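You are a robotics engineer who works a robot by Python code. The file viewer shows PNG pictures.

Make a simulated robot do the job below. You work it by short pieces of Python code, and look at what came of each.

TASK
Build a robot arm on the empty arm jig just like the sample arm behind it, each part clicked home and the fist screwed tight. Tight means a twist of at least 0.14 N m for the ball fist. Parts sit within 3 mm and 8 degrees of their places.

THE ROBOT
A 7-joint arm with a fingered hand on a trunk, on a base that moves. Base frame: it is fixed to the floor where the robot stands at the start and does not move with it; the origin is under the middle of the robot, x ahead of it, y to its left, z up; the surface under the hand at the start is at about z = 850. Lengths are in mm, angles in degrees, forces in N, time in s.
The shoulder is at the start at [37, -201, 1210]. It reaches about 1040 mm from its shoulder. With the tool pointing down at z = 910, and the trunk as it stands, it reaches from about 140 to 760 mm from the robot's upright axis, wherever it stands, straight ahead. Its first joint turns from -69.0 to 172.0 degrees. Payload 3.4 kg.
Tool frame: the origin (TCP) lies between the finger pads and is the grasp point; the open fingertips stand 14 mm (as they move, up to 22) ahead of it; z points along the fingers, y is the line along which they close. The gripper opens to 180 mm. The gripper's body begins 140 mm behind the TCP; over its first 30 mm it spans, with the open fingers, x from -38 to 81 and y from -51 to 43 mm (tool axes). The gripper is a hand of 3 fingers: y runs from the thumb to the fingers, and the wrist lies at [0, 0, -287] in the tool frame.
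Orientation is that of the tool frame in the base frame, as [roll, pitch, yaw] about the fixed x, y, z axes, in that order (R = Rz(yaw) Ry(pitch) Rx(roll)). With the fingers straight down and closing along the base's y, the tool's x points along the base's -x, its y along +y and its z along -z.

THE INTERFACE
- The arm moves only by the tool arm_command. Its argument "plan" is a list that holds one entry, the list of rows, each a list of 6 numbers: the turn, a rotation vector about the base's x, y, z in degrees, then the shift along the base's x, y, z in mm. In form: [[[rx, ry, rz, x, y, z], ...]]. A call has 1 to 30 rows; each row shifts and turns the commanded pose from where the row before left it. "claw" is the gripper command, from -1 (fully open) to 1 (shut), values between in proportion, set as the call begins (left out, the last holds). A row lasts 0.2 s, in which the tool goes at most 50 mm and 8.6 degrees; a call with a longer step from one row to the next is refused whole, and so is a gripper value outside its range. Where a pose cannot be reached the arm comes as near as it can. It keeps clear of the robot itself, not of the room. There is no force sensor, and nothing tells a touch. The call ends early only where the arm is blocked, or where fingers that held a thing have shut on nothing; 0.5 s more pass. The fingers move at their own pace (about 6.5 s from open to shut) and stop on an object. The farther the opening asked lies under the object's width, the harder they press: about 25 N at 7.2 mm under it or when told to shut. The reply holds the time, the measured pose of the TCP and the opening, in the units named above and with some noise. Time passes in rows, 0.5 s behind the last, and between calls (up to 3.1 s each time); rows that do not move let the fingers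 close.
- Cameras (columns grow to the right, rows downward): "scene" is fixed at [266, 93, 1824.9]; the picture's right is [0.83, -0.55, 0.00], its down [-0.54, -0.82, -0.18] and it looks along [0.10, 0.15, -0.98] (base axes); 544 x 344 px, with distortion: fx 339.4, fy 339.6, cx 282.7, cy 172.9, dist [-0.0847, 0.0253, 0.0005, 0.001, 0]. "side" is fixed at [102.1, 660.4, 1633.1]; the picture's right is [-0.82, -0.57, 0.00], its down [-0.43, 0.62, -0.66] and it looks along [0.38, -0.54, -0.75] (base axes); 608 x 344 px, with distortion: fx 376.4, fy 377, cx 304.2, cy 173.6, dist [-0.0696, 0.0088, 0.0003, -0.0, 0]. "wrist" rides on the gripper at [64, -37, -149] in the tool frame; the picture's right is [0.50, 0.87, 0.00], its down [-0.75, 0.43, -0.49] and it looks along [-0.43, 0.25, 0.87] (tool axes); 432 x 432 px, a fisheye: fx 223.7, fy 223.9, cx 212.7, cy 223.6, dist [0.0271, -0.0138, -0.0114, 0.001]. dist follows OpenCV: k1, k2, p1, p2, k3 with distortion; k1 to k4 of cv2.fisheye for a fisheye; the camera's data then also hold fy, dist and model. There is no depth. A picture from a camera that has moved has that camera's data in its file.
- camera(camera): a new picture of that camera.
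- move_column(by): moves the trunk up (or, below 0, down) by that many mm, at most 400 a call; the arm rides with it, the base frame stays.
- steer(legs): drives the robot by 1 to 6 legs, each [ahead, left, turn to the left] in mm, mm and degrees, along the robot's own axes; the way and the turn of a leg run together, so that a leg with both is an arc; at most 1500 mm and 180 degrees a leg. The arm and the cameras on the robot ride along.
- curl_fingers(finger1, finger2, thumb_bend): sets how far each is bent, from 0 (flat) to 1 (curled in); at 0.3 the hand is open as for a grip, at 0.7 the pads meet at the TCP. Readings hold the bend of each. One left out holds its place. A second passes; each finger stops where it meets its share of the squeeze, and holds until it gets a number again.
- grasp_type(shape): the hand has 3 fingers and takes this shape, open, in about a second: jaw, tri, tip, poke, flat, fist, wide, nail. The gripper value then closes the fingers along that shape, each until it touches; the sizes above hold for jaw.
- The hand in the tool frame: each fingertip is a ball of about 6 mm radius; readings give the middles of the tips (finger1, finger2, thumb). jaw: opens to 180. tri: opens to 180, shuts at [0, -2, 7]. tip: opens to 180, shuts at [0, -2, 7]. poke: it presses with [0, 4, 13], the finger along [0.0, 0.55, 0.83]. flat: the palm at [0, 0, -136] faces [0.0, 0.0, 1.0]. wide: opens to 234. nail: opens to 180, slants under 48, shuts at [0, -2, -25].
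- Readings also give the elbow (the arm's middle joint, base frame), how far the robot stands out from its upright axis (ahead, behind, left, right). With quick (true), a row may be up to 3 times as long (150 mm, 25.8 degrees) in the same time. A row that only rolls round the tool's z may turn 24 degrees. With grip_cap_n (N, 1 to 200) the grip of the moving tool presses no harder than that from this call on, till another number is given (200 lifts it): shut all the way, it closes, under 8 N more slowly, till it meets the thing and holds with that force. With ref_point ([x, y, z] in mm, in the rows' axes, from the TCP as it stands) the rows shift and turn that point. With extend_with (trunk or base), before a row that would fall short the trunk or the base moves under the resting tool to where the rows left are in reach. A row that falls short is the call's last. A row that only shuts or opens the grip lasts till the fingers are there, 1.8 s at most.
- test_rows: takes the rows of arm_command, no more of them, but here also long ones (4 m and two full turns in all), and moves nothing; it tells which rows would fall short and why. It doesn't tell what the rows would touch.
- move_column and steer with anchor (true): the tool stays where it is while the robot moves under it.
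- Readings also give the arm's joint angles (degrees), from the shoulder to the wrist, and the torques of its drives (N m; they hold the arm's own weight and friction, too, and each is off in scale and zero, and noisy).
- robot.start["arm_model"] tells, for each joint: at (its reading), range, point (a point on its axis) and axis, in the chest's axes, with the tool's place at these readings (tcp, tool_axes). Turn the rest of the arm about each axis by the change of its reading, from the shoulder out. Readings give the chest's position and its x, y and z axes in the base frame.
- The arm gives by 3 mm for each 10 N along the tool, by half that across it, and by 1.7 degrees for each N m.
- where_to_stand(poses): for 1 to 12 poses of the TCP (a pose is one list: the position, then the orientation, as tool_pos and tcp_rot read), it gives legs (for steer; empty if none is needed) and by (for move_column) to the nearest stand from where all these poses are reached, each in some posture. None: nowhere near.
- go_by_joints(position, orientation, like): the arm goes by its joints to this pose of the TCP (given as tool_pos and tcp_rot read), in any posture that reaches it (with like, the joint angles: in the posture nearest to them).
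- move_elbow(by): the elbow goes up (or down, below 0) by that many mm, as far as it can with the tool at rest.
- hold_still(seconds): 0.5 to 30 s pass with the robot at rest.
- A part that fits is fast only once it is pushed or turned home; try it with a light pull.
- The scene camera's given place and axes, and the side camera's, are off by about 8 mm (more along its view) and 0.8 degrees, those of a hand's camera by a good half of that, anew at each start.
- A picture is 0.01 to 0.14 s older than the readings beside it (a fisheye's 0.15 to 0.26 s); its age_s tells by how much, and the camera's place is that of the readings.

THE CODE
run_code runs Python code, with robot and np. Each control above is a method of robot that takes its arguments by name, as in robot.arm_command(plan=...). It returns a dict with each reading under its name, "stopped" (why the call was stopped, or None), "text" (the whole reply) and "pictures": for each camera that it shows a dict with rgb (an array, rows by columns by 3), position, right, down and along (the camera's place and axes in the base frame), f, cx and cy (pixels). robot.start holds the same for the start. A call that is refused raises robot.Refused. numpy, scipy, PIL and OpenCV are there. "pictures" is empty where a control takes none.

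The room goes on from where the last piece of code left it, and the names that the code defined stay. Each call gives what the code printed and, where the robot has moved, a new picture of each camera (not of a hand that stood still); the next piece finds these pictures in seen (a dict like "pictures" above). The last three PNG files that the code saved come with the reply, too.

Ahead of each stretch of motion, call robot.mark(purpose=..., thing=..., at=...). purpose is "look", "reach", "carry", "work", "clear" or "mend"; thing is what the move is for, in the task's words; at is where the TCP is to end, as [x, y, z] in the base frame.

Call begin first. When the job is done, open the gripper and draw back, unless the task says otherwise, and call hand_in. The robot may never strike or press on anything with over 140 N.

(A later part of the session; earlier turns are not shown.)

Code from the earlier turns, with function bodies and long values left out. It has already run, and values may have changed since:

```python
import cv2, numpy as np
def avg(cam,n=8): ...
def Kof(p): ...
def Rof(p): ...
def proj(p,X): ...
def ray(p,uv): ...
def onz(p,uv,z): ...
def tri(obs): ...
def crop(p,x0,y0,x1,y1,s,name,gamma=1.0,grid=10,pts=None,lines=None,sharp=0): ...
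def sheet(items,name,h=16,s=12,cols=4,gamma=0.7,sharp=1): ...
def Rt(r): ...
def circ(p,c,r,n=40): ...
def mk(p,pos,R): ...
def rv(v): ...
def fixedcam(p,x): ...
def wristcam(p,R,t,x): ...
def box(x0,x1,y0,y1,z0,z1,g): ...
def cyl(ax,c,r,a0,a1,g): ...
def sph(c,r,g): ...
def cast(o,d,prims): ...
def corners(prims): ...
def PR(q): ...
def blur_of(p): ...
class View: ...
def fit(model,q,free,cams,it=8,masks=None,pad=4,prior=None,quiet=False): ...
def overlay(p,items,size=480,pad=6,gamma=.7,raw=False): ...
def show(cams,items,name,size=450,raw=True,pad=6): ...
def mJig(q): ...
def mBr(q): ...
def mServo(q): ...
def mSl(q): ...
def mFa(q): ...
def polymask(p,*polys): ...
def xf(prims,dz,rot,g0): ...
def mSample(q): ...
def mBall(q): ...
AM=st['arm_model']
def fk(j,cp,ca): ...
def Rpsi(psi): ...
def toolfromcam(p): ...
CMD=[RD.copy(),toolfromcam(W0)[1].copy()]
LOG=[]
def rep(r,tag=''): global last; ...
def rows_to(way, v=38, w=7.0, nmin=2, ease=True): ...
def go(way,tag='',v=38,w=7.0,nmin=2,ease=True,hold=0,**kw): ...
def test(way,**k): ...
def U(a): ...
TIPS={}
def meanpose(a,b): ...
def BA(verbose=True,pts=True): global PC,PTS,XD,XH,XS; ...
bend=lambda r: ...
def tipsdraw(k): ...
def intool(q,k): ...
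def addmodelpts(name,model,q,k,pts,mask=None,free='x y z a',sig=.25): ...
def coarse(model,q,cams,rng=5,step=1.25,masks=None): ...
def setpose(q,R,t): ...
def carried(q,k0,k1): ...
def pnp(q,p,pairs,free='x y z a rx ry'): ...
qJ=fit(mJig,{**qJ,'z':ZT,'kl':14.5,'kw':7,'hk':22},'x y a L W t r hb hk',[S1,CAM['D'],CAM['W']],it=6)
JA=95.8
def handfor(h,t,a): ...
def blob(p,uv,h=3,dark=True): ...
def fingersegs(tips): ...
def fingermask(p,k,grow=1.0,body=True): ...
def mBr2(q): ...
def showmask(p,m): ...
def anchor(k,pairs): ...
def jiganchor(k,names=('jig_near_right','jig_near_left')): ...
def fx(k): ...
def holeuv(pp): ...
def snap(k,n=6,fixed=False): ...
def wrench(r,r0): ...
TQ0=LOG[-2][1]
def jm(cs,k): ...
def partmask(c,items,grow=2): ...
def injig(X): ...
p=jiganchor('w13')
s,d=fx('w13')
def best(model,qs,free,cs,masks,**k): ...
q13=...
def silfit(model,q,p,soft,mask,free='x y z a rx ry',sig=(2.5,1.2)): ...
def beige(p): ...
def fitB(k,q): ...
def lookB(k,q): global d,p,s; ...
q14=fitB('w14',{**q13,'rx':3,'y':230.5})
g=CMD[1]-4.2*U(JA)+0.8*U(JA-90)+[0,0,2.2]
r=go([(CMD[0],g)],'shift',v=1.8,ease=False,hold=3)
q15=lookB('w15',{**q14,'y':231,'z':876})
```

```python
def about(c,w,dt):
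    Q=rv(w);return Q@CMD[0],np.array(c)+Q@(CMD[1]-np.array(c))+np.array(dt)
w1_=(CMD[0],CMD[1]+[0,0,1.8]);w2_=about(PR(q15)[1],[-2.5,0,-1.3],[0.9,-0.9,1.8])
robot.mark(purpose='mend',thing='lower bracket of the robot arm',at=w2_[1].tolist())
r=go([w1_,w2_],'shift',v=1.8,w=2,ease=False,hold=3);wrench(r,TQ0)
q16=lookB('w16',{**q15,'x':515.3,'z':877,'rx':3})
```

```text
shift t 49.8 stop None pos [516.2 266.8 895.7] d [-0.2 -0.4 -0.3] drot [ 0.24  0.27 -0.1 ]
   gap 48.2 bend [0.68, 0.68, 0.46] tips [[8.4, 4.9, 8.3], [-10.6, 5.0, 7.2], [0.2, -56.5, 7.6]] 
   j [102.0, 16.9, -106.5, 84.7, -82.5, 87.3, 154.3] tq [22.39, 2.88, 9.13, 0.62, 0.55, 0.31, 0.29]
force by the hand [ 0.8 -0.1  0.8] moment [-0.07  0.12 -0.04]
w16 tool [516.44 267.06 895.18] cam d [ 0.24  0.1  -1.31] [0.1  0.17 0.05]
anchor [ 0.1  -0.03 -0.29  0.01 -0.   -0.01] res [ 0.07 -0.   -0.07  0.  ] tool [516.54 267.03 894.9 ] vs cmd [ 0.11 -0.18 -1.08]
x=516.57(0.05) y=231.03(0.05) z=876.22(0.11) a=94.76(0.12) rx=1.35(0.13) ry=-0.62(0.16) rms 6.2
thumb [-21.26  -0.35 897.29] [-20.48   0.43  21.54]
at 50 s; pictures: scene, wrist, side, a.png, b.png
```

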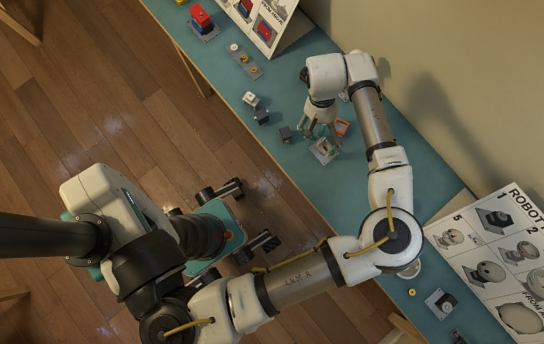

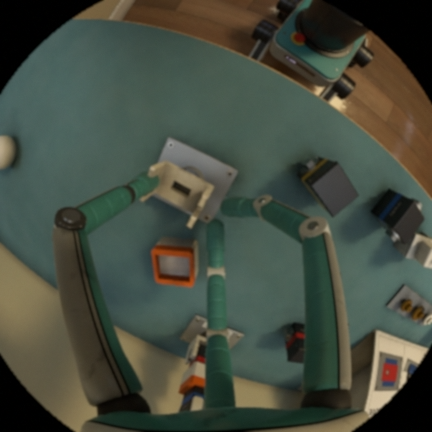

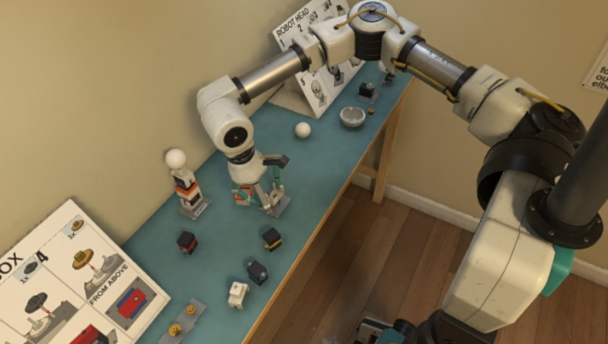

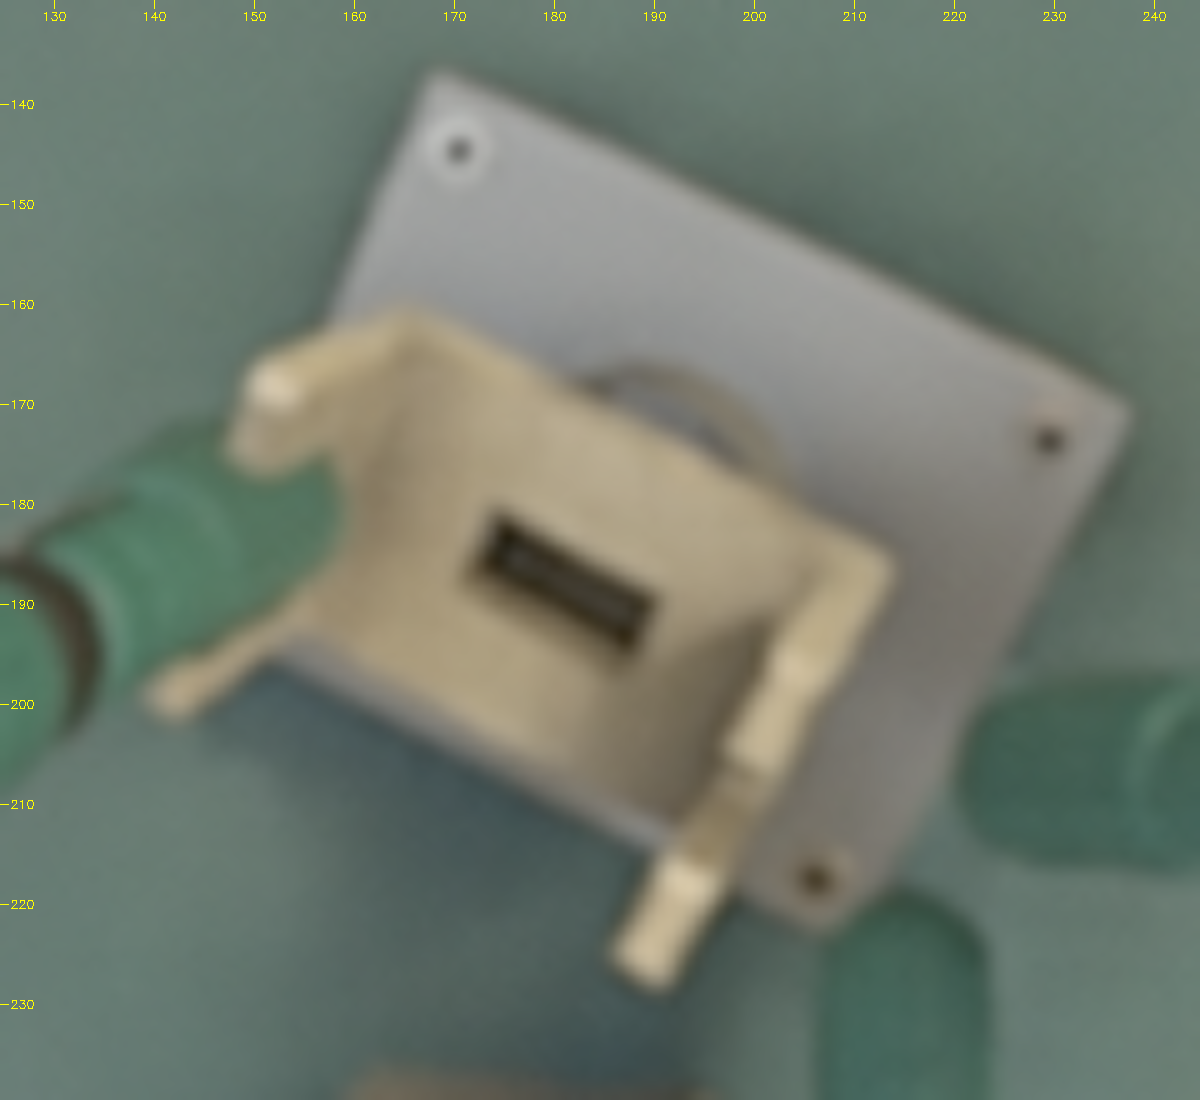

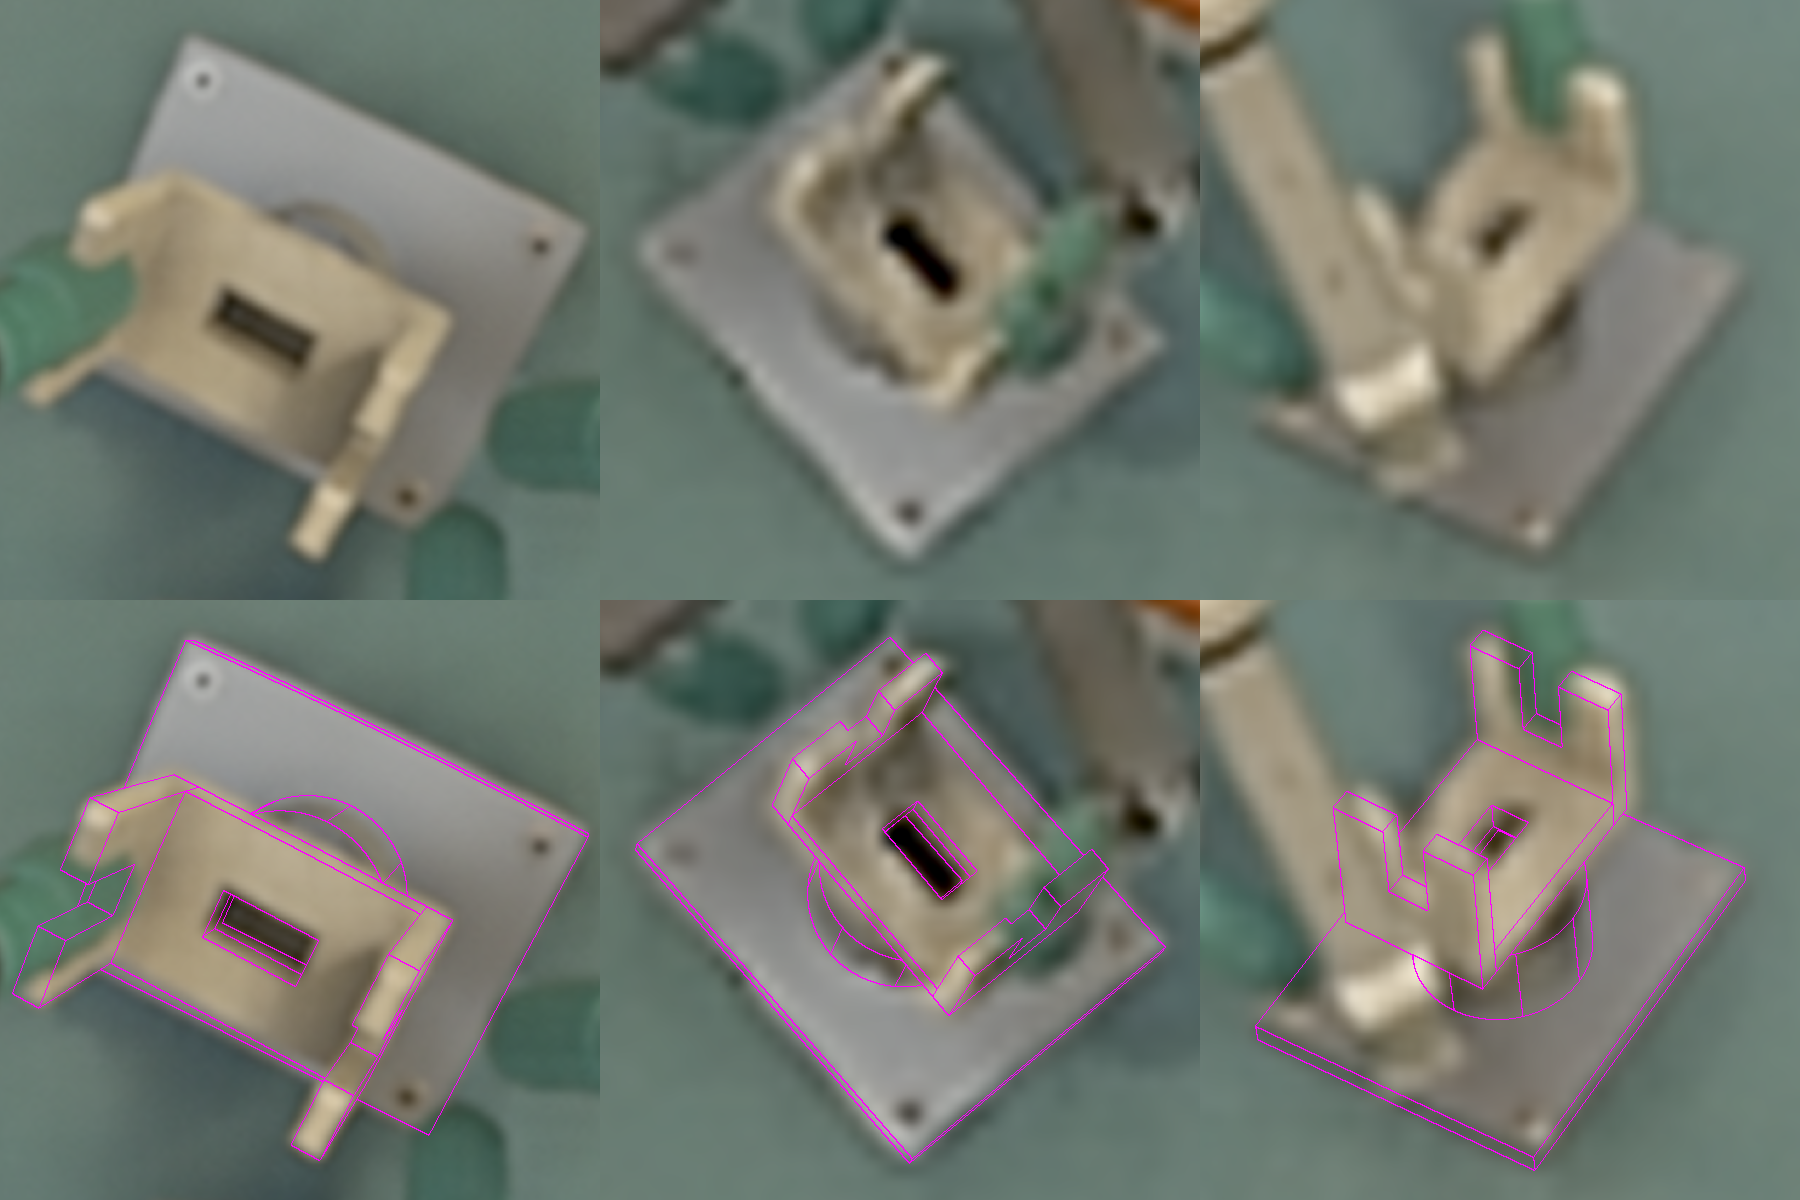

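```python
w1_=about(PR(q16)[1],[0,0.3,1.0],[-1.3,0,-1.0]);w2_=(w1_[0],w1_[1]+[0,0,-4.0])
robot.mark(purpose='carry',thing='lower bracket of the robot arm',at=w2_[1].tolist())
r=go([w1_,w2_],'set',v=1.2,w=2,ease=False,hold=3);wrench(r,TQ0)
q17=lookB('w17',{**q16,'x':515.3,'z':873,'rx':3})
```

```text
set t 51.9 stop None pos [514.7 267.5 889.5] d [ 0.1  0.3 -1.5] drot [ 0.24 -0.02 -0.3 ]
   gap 47.8 bend [0.68, 0.68, 0.46] tips [[8.4, 4.9, 8.3], [-10.6, 5.0, 7.2], [0.2, -56.5, 7.6]] 
   j [101.6, 16.9, -106.7, 85.1, -82.9, 86.9, 153.8] tq [22.19, 2.57, 9.25, 1.24, 0.69, 0.37, 0.27]
force by the hand [-0.5 -0.   0.9] moment [-0.09 -0.08  0.02]
w17 tool [514.95 267.8  889.27] cam d [ 0.59  0.9  -1.94] [ 0.14 -0.08 -0.15]
anchor [  2.     0.84 -11.28   0.18  -0.09   0.12] res [ 1.62  1.16 -1.45 -1.11] tool [516.94 268.64 877.98] vs cmd [  2.34   1.43 -12.99]
x=518.51(0.07) y=234.16(0.06) z=857.22(0.14) a=94.39(0.13) rx=3.58(0.14) ry=-0.14(0.19) rms 6.2
thumb [-19.78  -1.83 880.19] [-20.94   1.13  24.33]
at 52 s; pictures: scene, wrist, side, a.png, b.png
```

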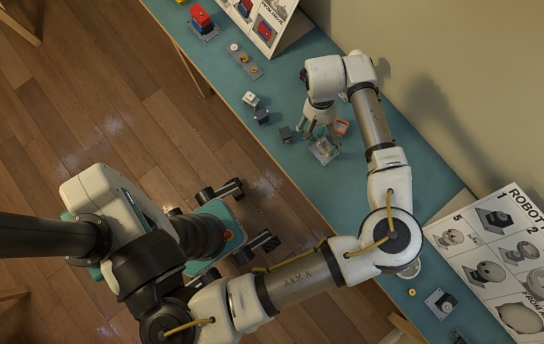

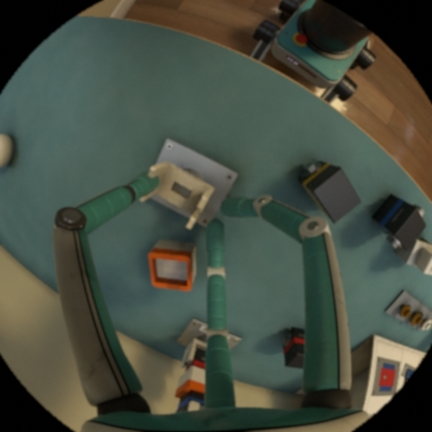

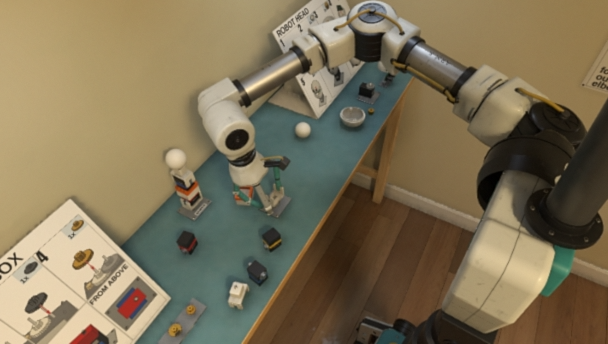

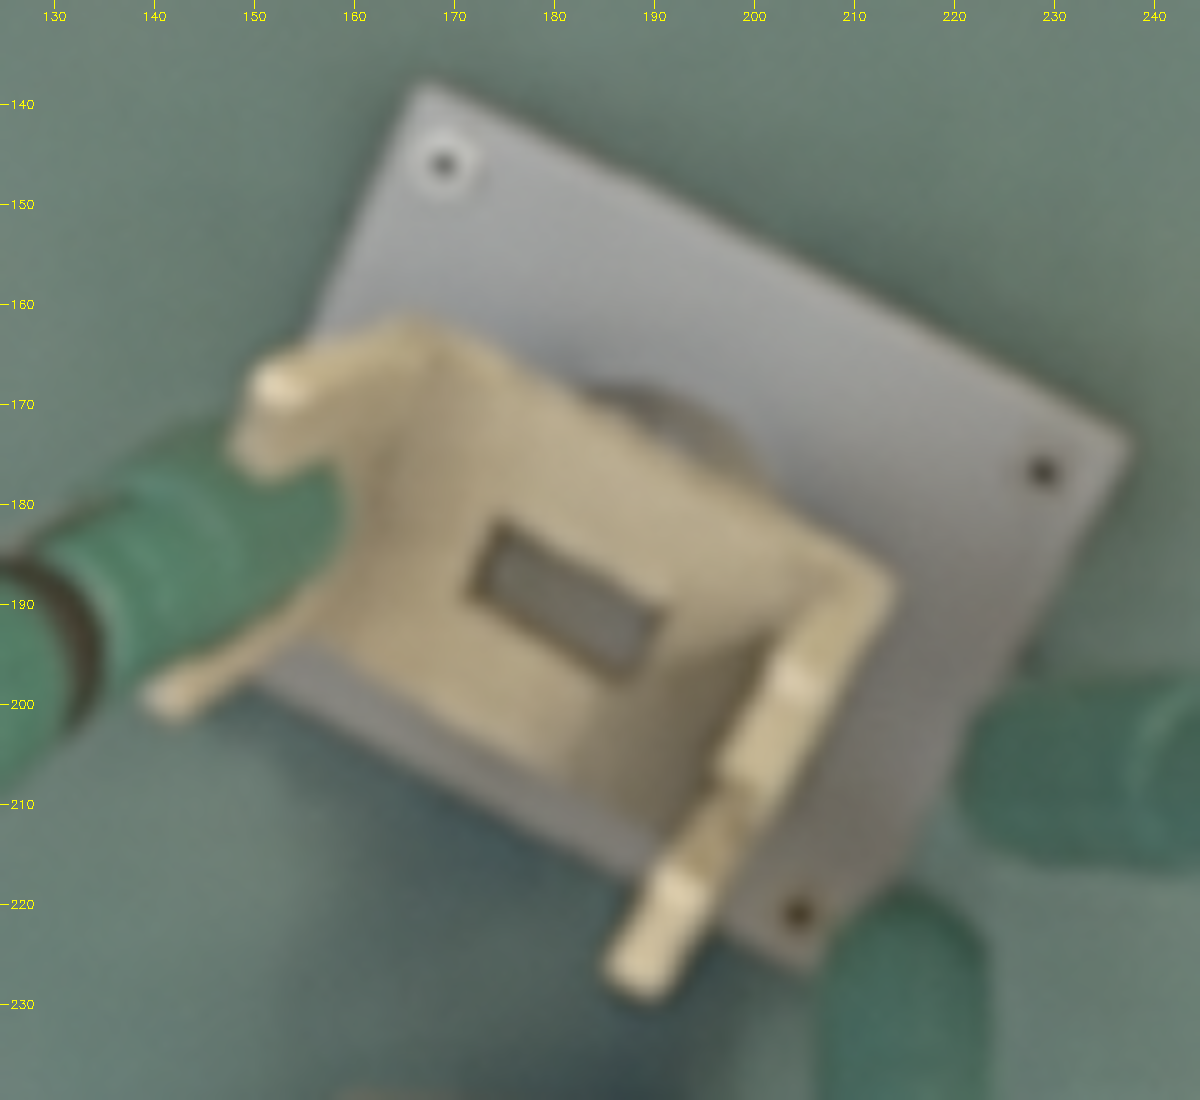

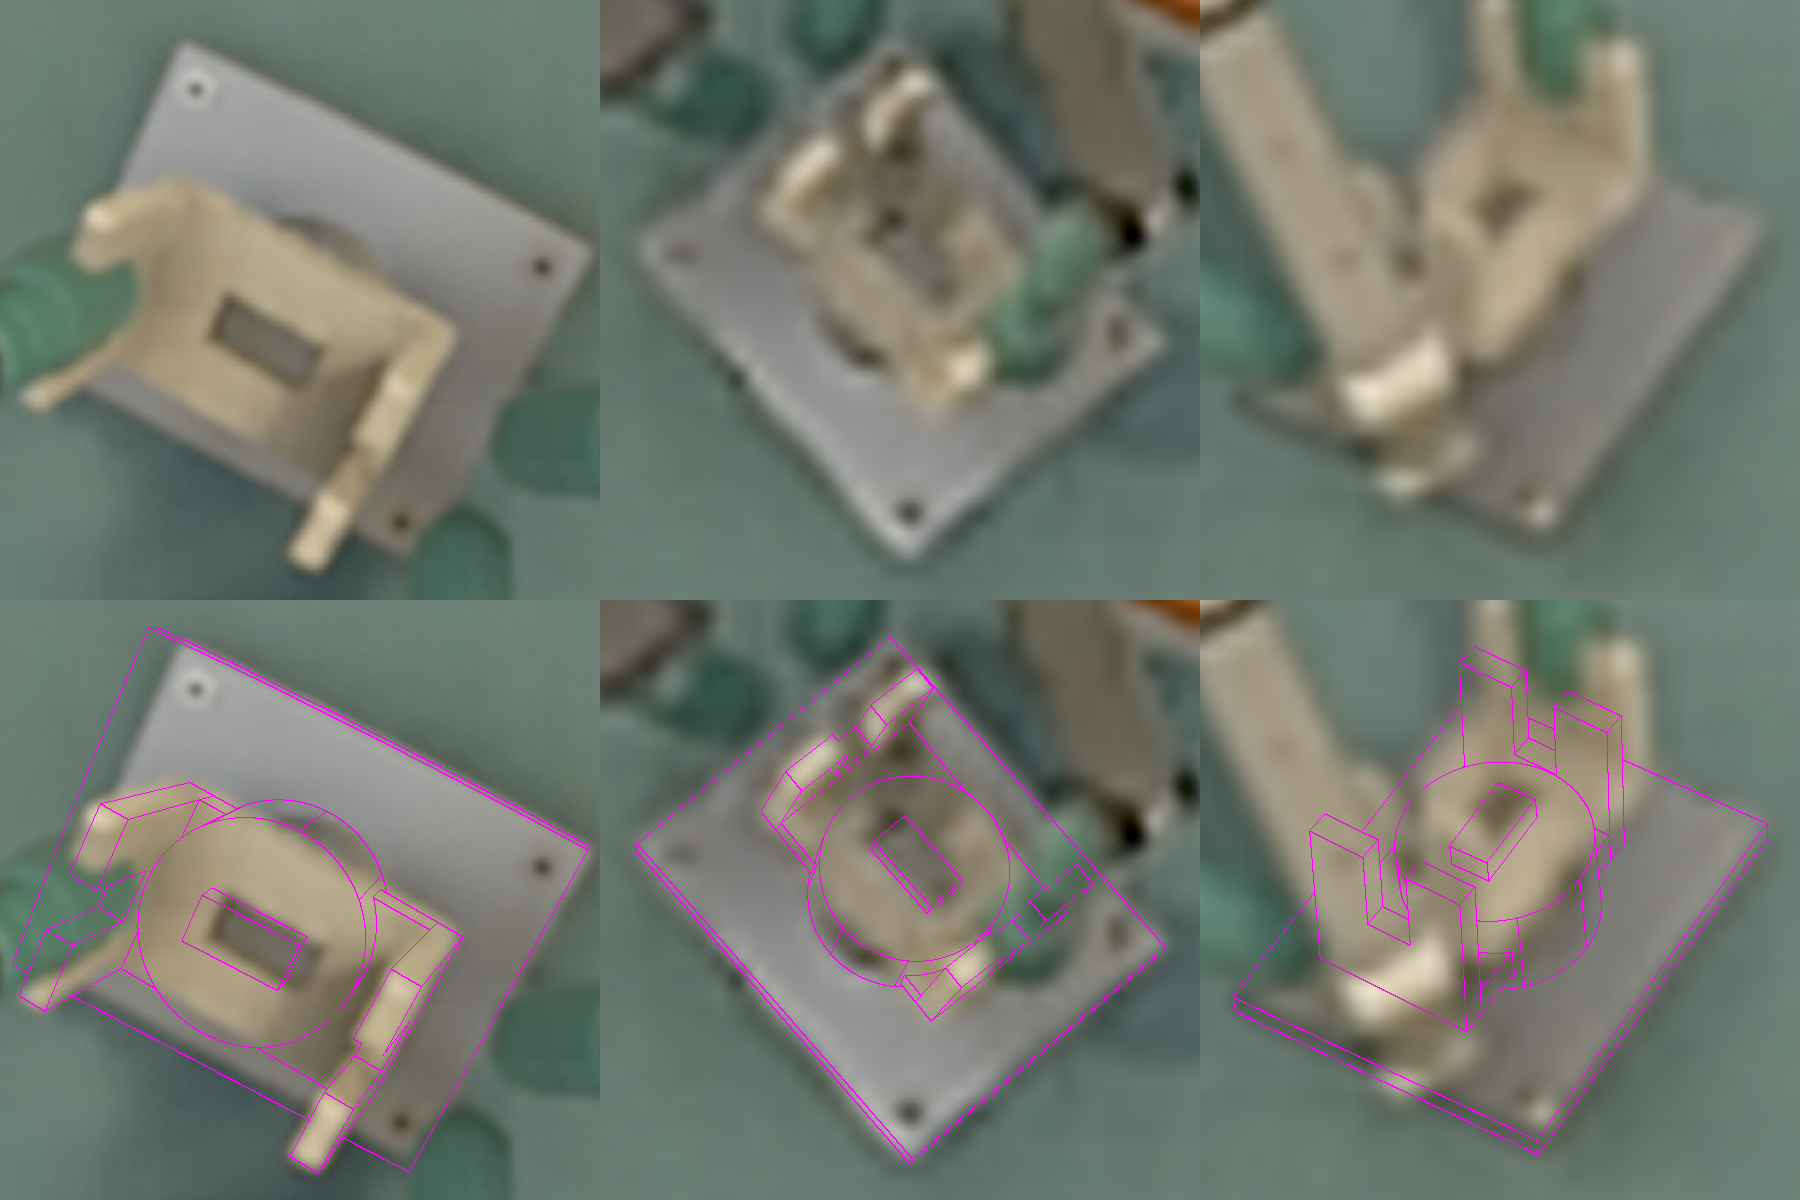

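```python
def blob(p,uv,h=3):
    g=np.log(p['rgb'].mean(2).astype(np.float32)+5);D=cv2.GaussianBlur(g,(0,0),.7)-cv2.GaussianBlur(g,(0,0),1.5)
    x=np.arange(-h,h+.01,.05);Uu,Vv=np.meshgrid(uv[0]+x,uv[1]+x)
    from scipy.ndimage import map_coordinates
    a=map_coordinates(D,[Vv,Uu],order=3);i=np.unravel_index(a.argmin(),a.shape);return (Uu[i],Vv[i])
p=anchor('w17',[(PTS[n],blob(p,uv)) for n,uv in(('jig_near_right',(169,146)),('jig_near_left',(228.8,176.7)),('jig_far_left',(204.3,221)))])
q17=fitB('w17',{**q16,'x':515.3,'z':871,'rx':1})
print(LOG[-1][1]['text'])
```

```text
anchor [-0.13 -1.02  0.19 -0.02  0.01  0.07] res [-0.08 -0.11 -0.32 -0.02  0.38  0.1 ] tool [514.82 266.78 889.45] vs cmd [ 0.22 -0.43 -1.52]
x=515.97(0.07) y=232.35(0.06) z=870.07(0.13) a=94.13(0.12) rx=3.64(0.14) ry=-0.91(0.19) rms 6.1
thumb [-21.41   0.51 891.85] [-21.09   0.37  23.15]
time_s: 51.9
tool_pos: [514.7, 267.5, 889.5]
tcp_rot: [-170.0, -2.8, -178.1]
finger_gap: 47.8
shape: fingers
bend: [0.68, 0.68, 0.46]
fingertips: [[8.4, 4.9, 8.3], [-10.6, 5.0, 7.2], [0.2, -56.5, 7.6]]
joint angles: [101.6, 16.9, -106.7, 85.1, -82.9, 86.9, 153.8]
joint torques: [22.19, 2.57, 9.25, 1.24, 0.69, 0.37, 0.27]
elbow: [412.8, -10.5, 1253.2]
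joints allow a turn about the tool's z of: [20.0, -320.0]
trunk travel left (down, up): [-316.0, 226.0]
robot x, y, heading: [1.9, 268.8, 0.0]
stands out: [636.0, 256.0, 256.0, 364.0]
chest position: [21.0, 270.9, 1209.1]
chest axes: [[0.998, -0.0027, -0.0625], [0.0029, 1.0, 0.0025], [0.0625, -0.0026, 0.998]]
at 52 s; pictures: b.png
```

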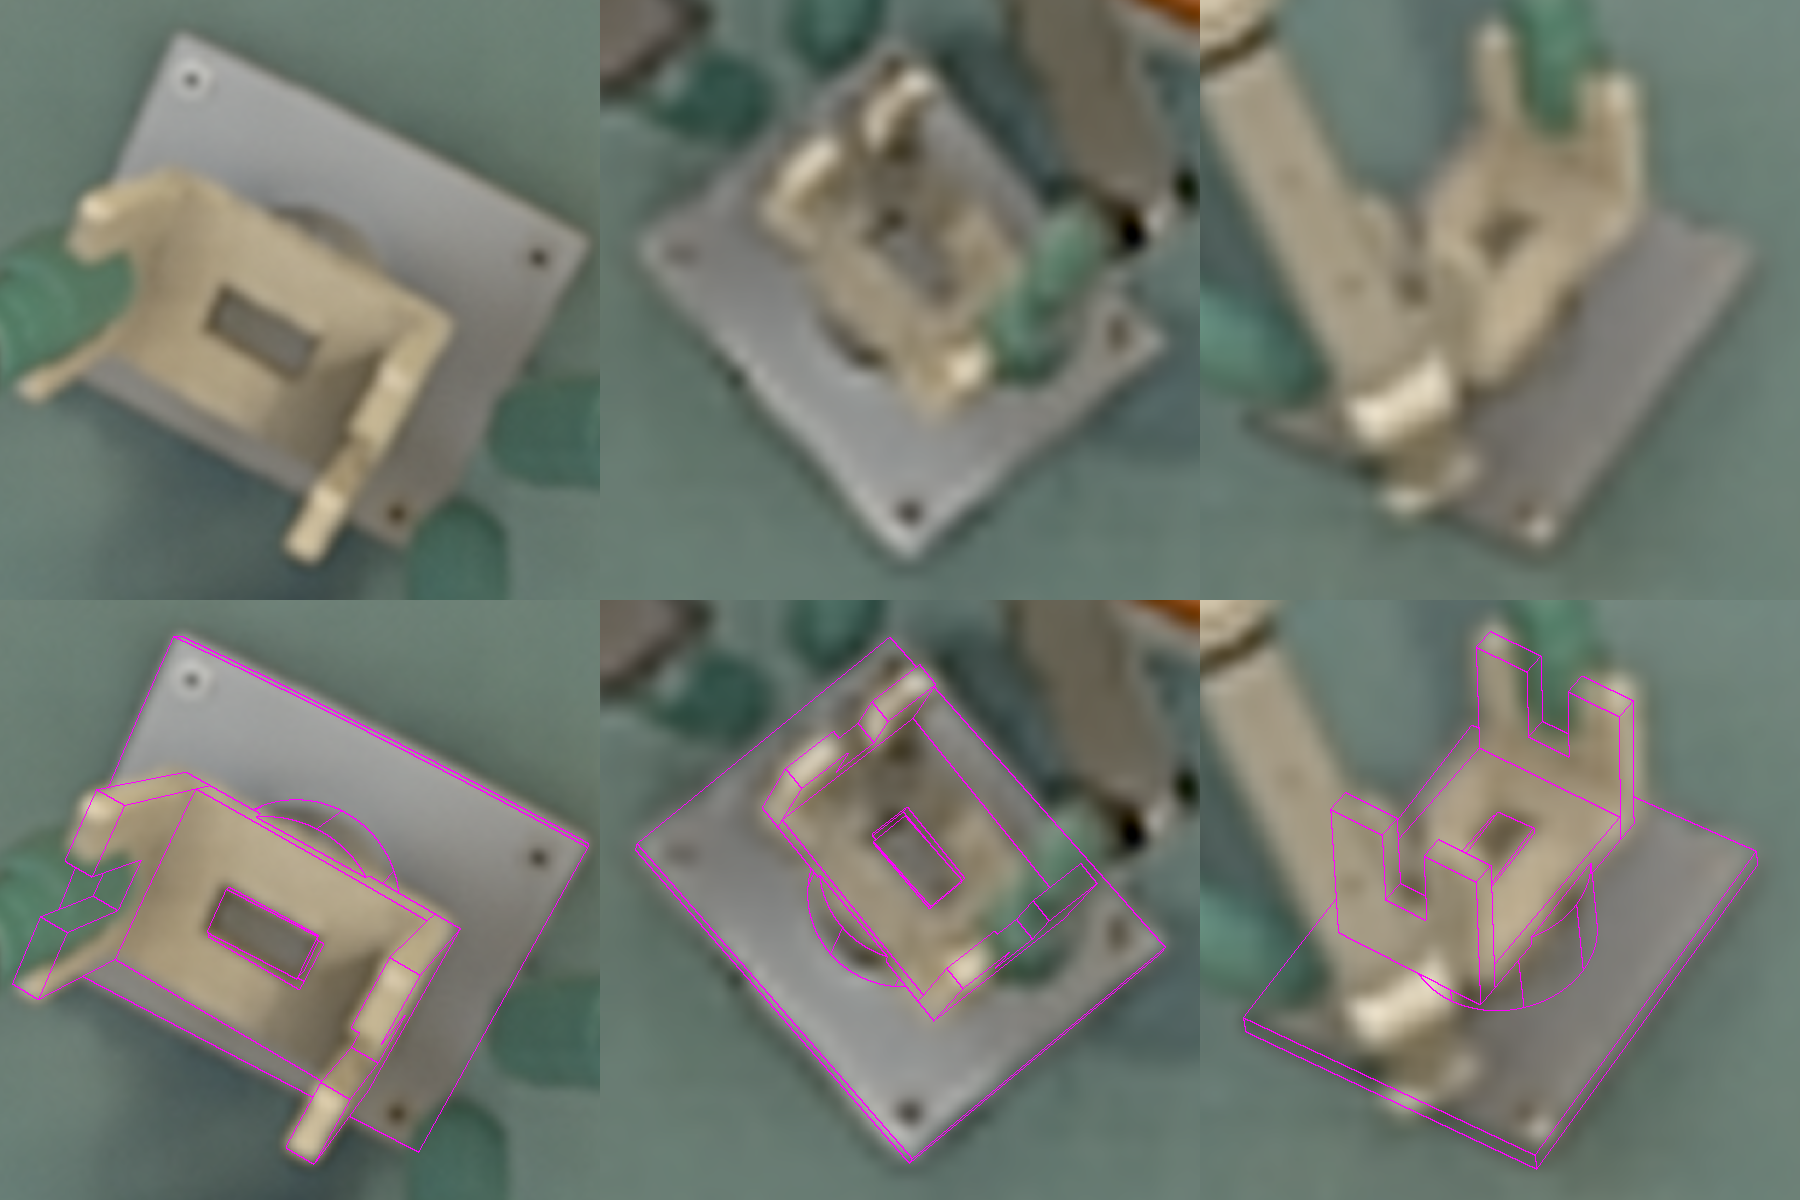

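```python
def jac(r,ptool=(0,0,0)):
    R,t,pts=fk(r['joint angles'],np.array(r['chest position']),r['chest axes']);t=t+R@np.array(ptool,float);A=np.array(r['chest axes']).T;Q=np.eye(3);J=[]
    for a,ax,jj,pt in zip(AM['at'],AM['axis'],r['joint angles'],pts):
        w=A@Q@np.array(ax);J.append(np.r_[np.cross(w,(t-pt)/1000),w]);Q=Q@rv(np.array(ax)*(jj-a))
    return np.array(J)
def force(r,tq0,ptool):
    J=jac(r,ptool)[:,:3];W=1/np.array([.3,.3,.25,.25,.07,.07,.04]);f=np.linalg.lstsq(J*W[:,None],(np.array(r['joint torques'])-tq0)*W,rcond=None)[0];print('   F by hand',f.round(1));return f
tq0=np.mean([LOG[-1][1]['joint torques'],LOG[-2][1]['joint torques']],0)
SEAT1=(CMD[0].copy(),CMD[1].copy())
g=CMD[1]+6*U(JA)+[0,0,-7]
robot.mark(purpose='work',thing='lower bracket of the robot arm',at=g.tolist())
r=go([(CMD[0],g)],'press',v=2,ease=False,hold=1);force(r,tq0,r['fingertips'][2])
q18=lookB('w18',q17)
```

```text
press t 53.2 stop None pos [513.6 271.7 886.5] d [-0.4 -1.5  2.5] drot [-0.46 -0.15 -0.37]
   gap 51.9 bend [0.68, 0.68, 0.45] tips [[8.4, 4.9, 8.3], [-10.6, 5.0, 7.2], [0.9, -60.6, 8.6]] 
   j [101.3, 15.7, -106.9, 84.2, -83.2, 87.0, 154.2] tq [19.26, 1.63, 7.44, 0.79, 0.52, -0.8, 0.29]
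   F by hand [ 0.3  1.3 -7.1]
w18 tool [513.83 271.83 886.48] cam d [ 0.06 -1.21  2.48] [-0.43 -0.22 -0.16]
anchor [ 0.79 -0.95 -0.59  0.01 -0.01  0.  ] res [ 0.13  0.03 -0.18 -0.03] tool [514.62 270.89 885.89] vs cmd [ 0.62 -2.29  1.91]
x=515.32(0.07) y=231.45(0.07) z=870.13(0.14) a=95.76(0.14) rx=1.38(0.16) ry=-0.42(0.21) rms 6.0
thumb [-21.42   1.39 888.7 ] [-21.21   1.43  19.08]
at 53 s; pictures: scene, wrist, side, a.png, b.png
```

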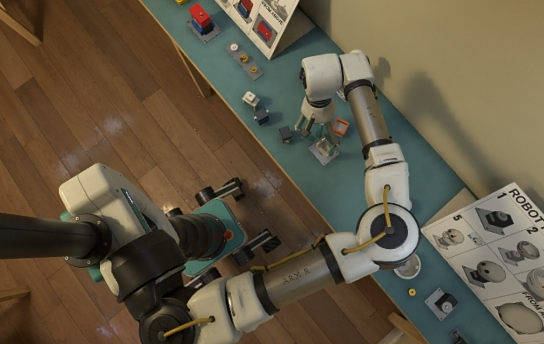

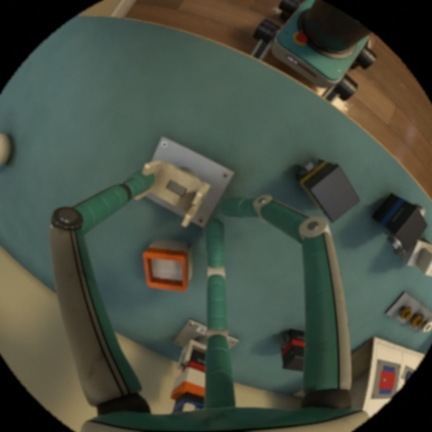

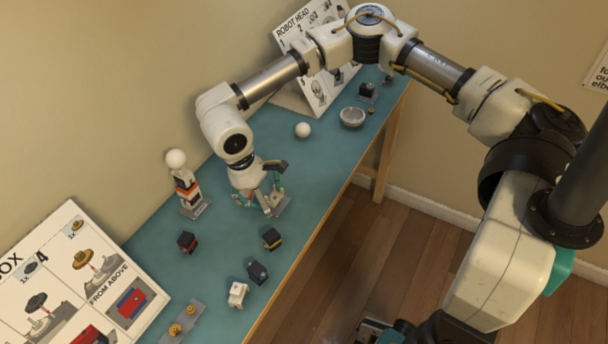

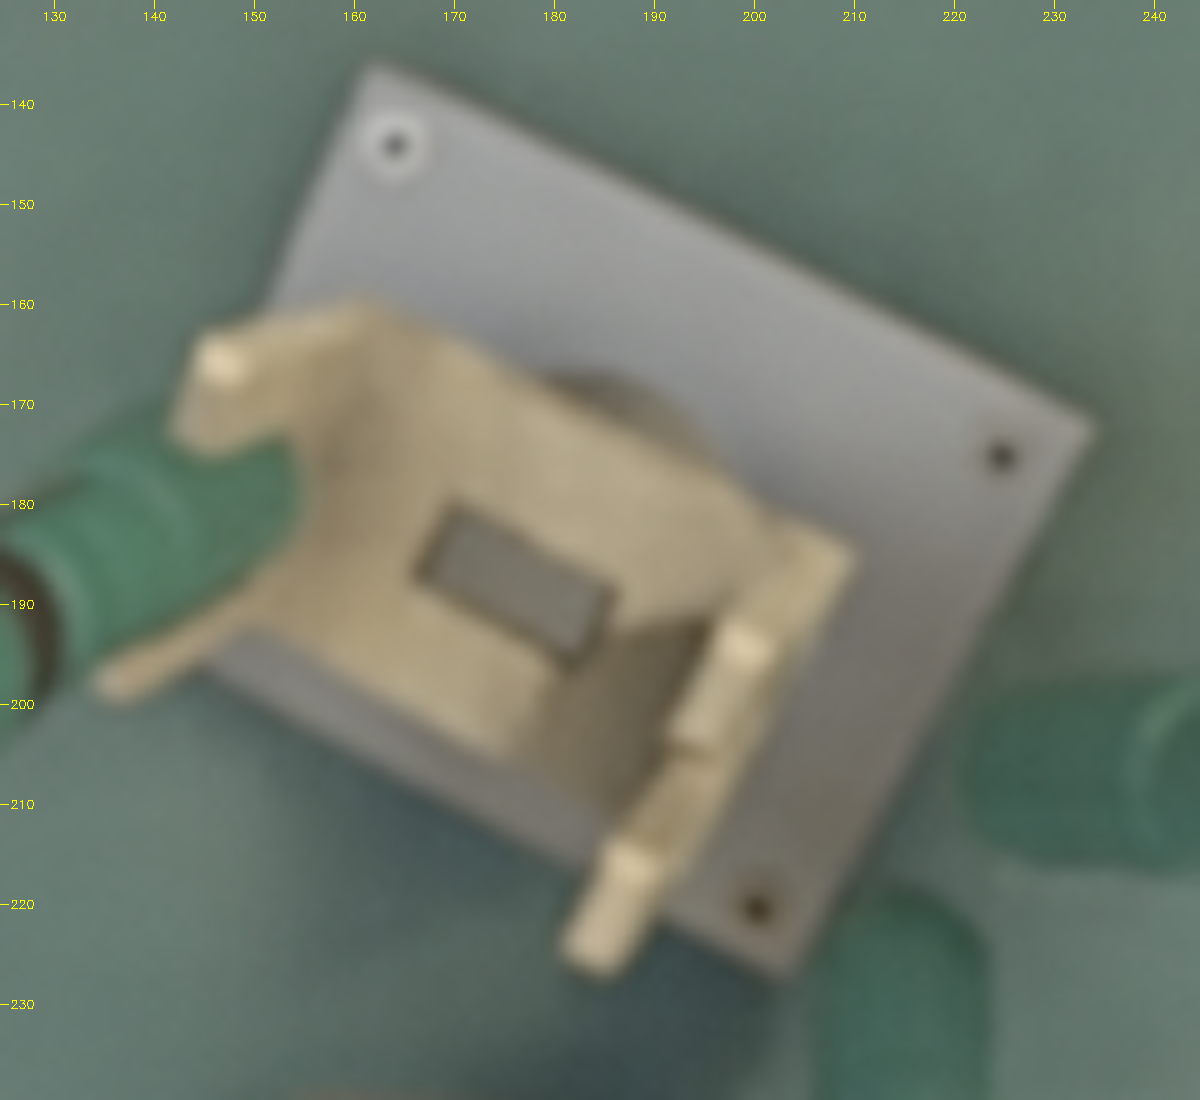

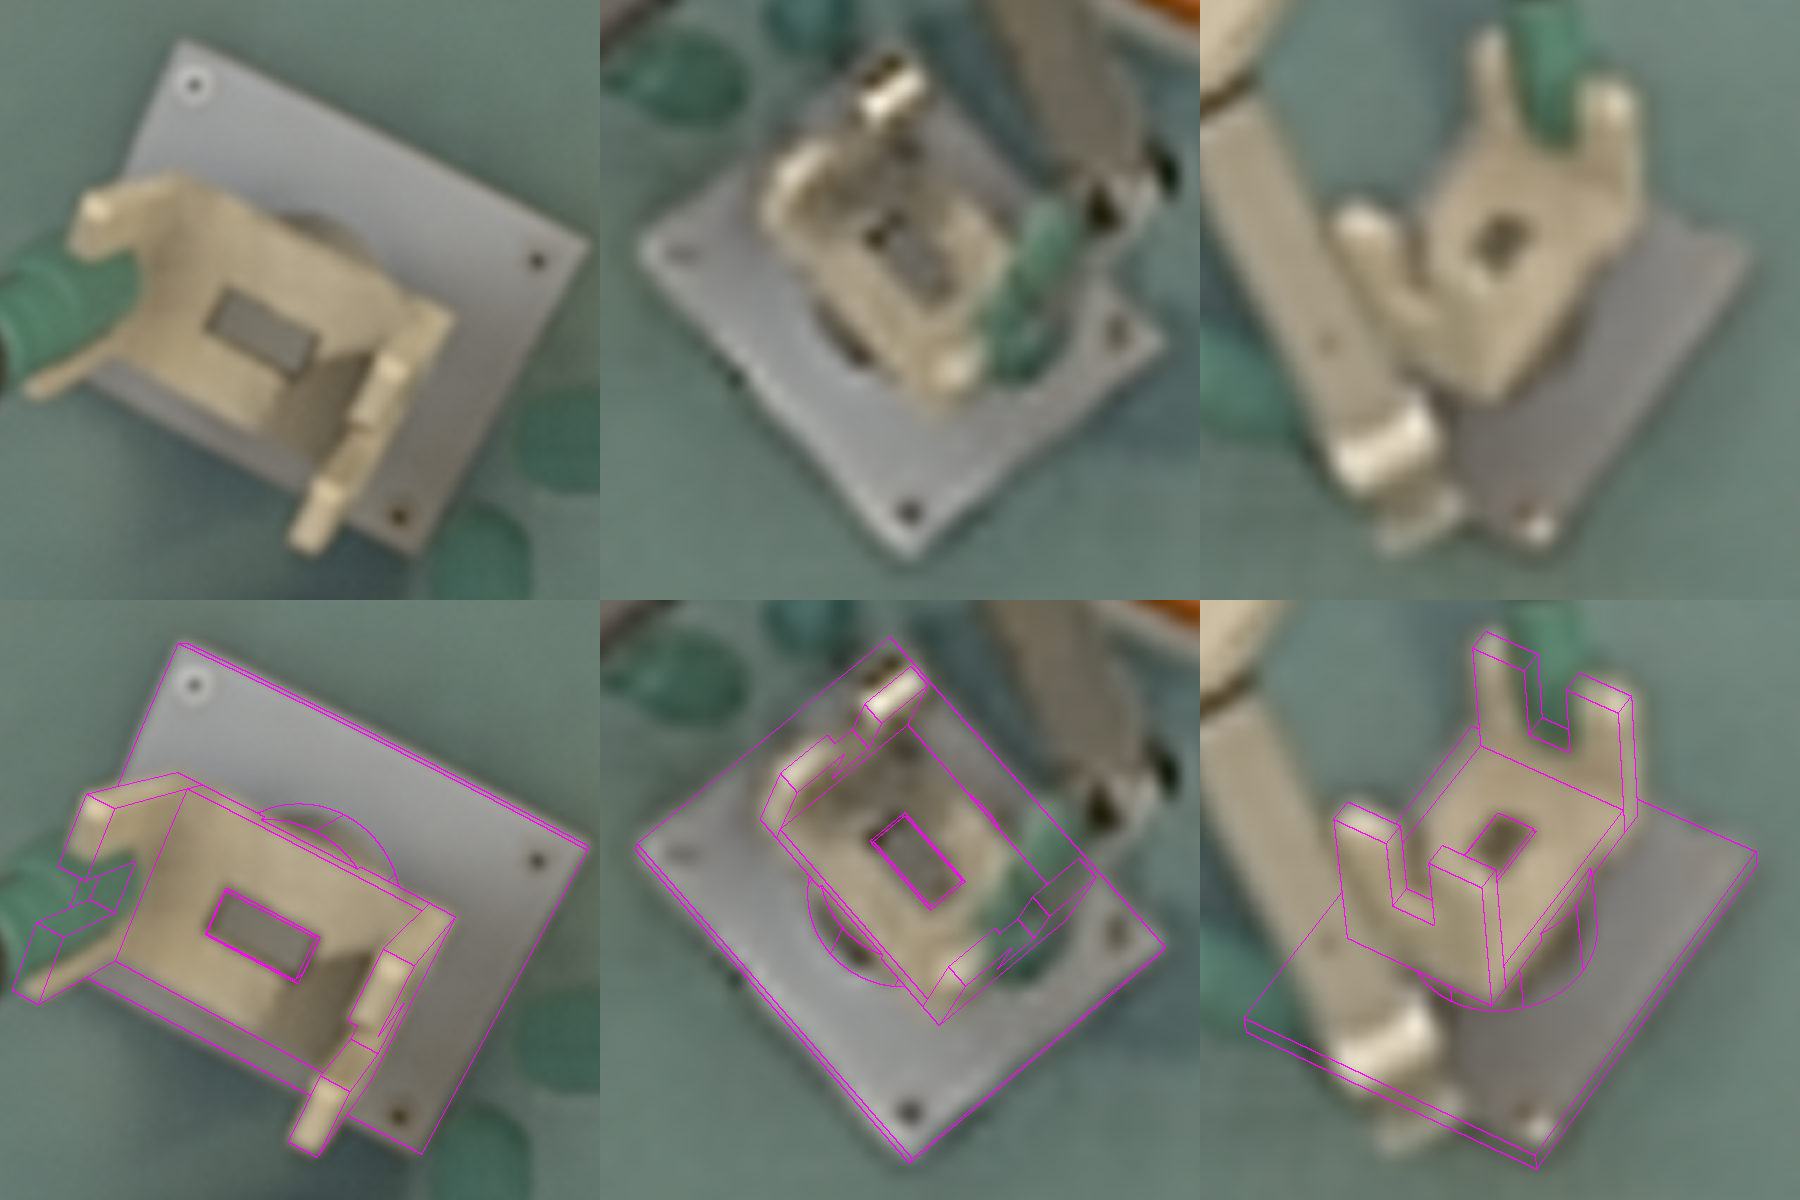

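```python
g=CMD[1]+4.5*U(JA)+[0,0,-4.5]
robot.mark(purpose='work',thing='lower bracket of the robot arm',at=g.tolist())
r=go([(CMD[0],g)],'press',v=2.5,ease=False);force(r,tq0,r['fingertips'][2])
q19=lookB('w19',q18)
g=SEAT1[1]+[0,0,1.5]
robot.mark(purpose='work',thing='lower bracket of the robot arm',at=g.tolist())
r=go([(CMD[0],g)],'pull',v=4,ease=False,hold=1);force(r,tq0,r['fingertips'][2])
q20=lookB('w20',q18)
```

```text
press t 54.3 stop None pos [514.5 276.1 883. ] d [ 1.  -1.6  3.5] drot [-0.86 -0.26 -0.45]
   gap 56.2 bend [0.68, 0.68, 0.44] tips [[8.4, 4.9, 8.3], [-10.6, 5.0, 7.2], [-0.3, -64.9, 6.5]] 
   j [101.1, 14.6, -107.1, 83.3, -83.3, 87.3, 154.6] tq [17.1, 0.95, 6.75, 0.67, 0.46, -1.7, 0.17]
   F by hand [  0.9   2.4 -11.7]
w19 tool [514.51 276.01 883.12] cam d [ 0.97 -1.74  3.76] [-0.98 -0.3  -0.41]
anchor [-0.21 -0.78  0.45 -0.02  0.    0.01] res [-0.09 -0.02  0.05 -0.01] tool [514.29 275.23 883.56] vs cmd [ 0.75 -2.43  4.09]
x=515.52(0.07) y=231.35(0.07) z=869.41(0.13) a=96.06(0.14) rx=0.57(0.15) ry=-1.02(0.19) rms 6.0
thumb [-20.93   0.4  889.75] [-20.86   0.53  20.52]
pull t 56.2 stop None pos [514.6 265.9 890.9] d [-0.  -1.3 -1.6] drot [ 0.43 -0.02 -0.41]
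   gap 45.4 bend [0.68, 0.68, 0.46] tips [[8.4, 4.9, 8.3], [-10.6, 5.0, 7.2], [0.5, -54.7, 7.8]] 
   j [101.6, 17.3, -106.5, 85.3, -83.0, 86.8, 153.9] tq [24.2, 2.75, 10.28, 0.2, 0.27, 0.27, 0.21]
   F by hand [1.8 0.5 2.8]
w20 tool [514.61 265.64 890.98] cam d [ 0.01 -1.83 -1.42] [ 0.37 -0.15 -0.3 ]
anchor [ 0.03  0.98 -0.75  0.02 -0.    0.02] res [ 0.11  0.13 -0.05 -0.11] tool [514.64 266.63 890.22] vs cmd [ 0.03 -0.58 -2.25]
x=514.97(0.07) y=231.94(0.06) z=870.55(0.12) a=95.92(0.12) rx=0.96(0.15) ry=-1.88(0.19) rms 6.1
thumb [-19.78   1.09 891.88] [-20.24   0.33  21.63]
at 56 s; pictures: scene, wrist, side, a.png, b.png
```

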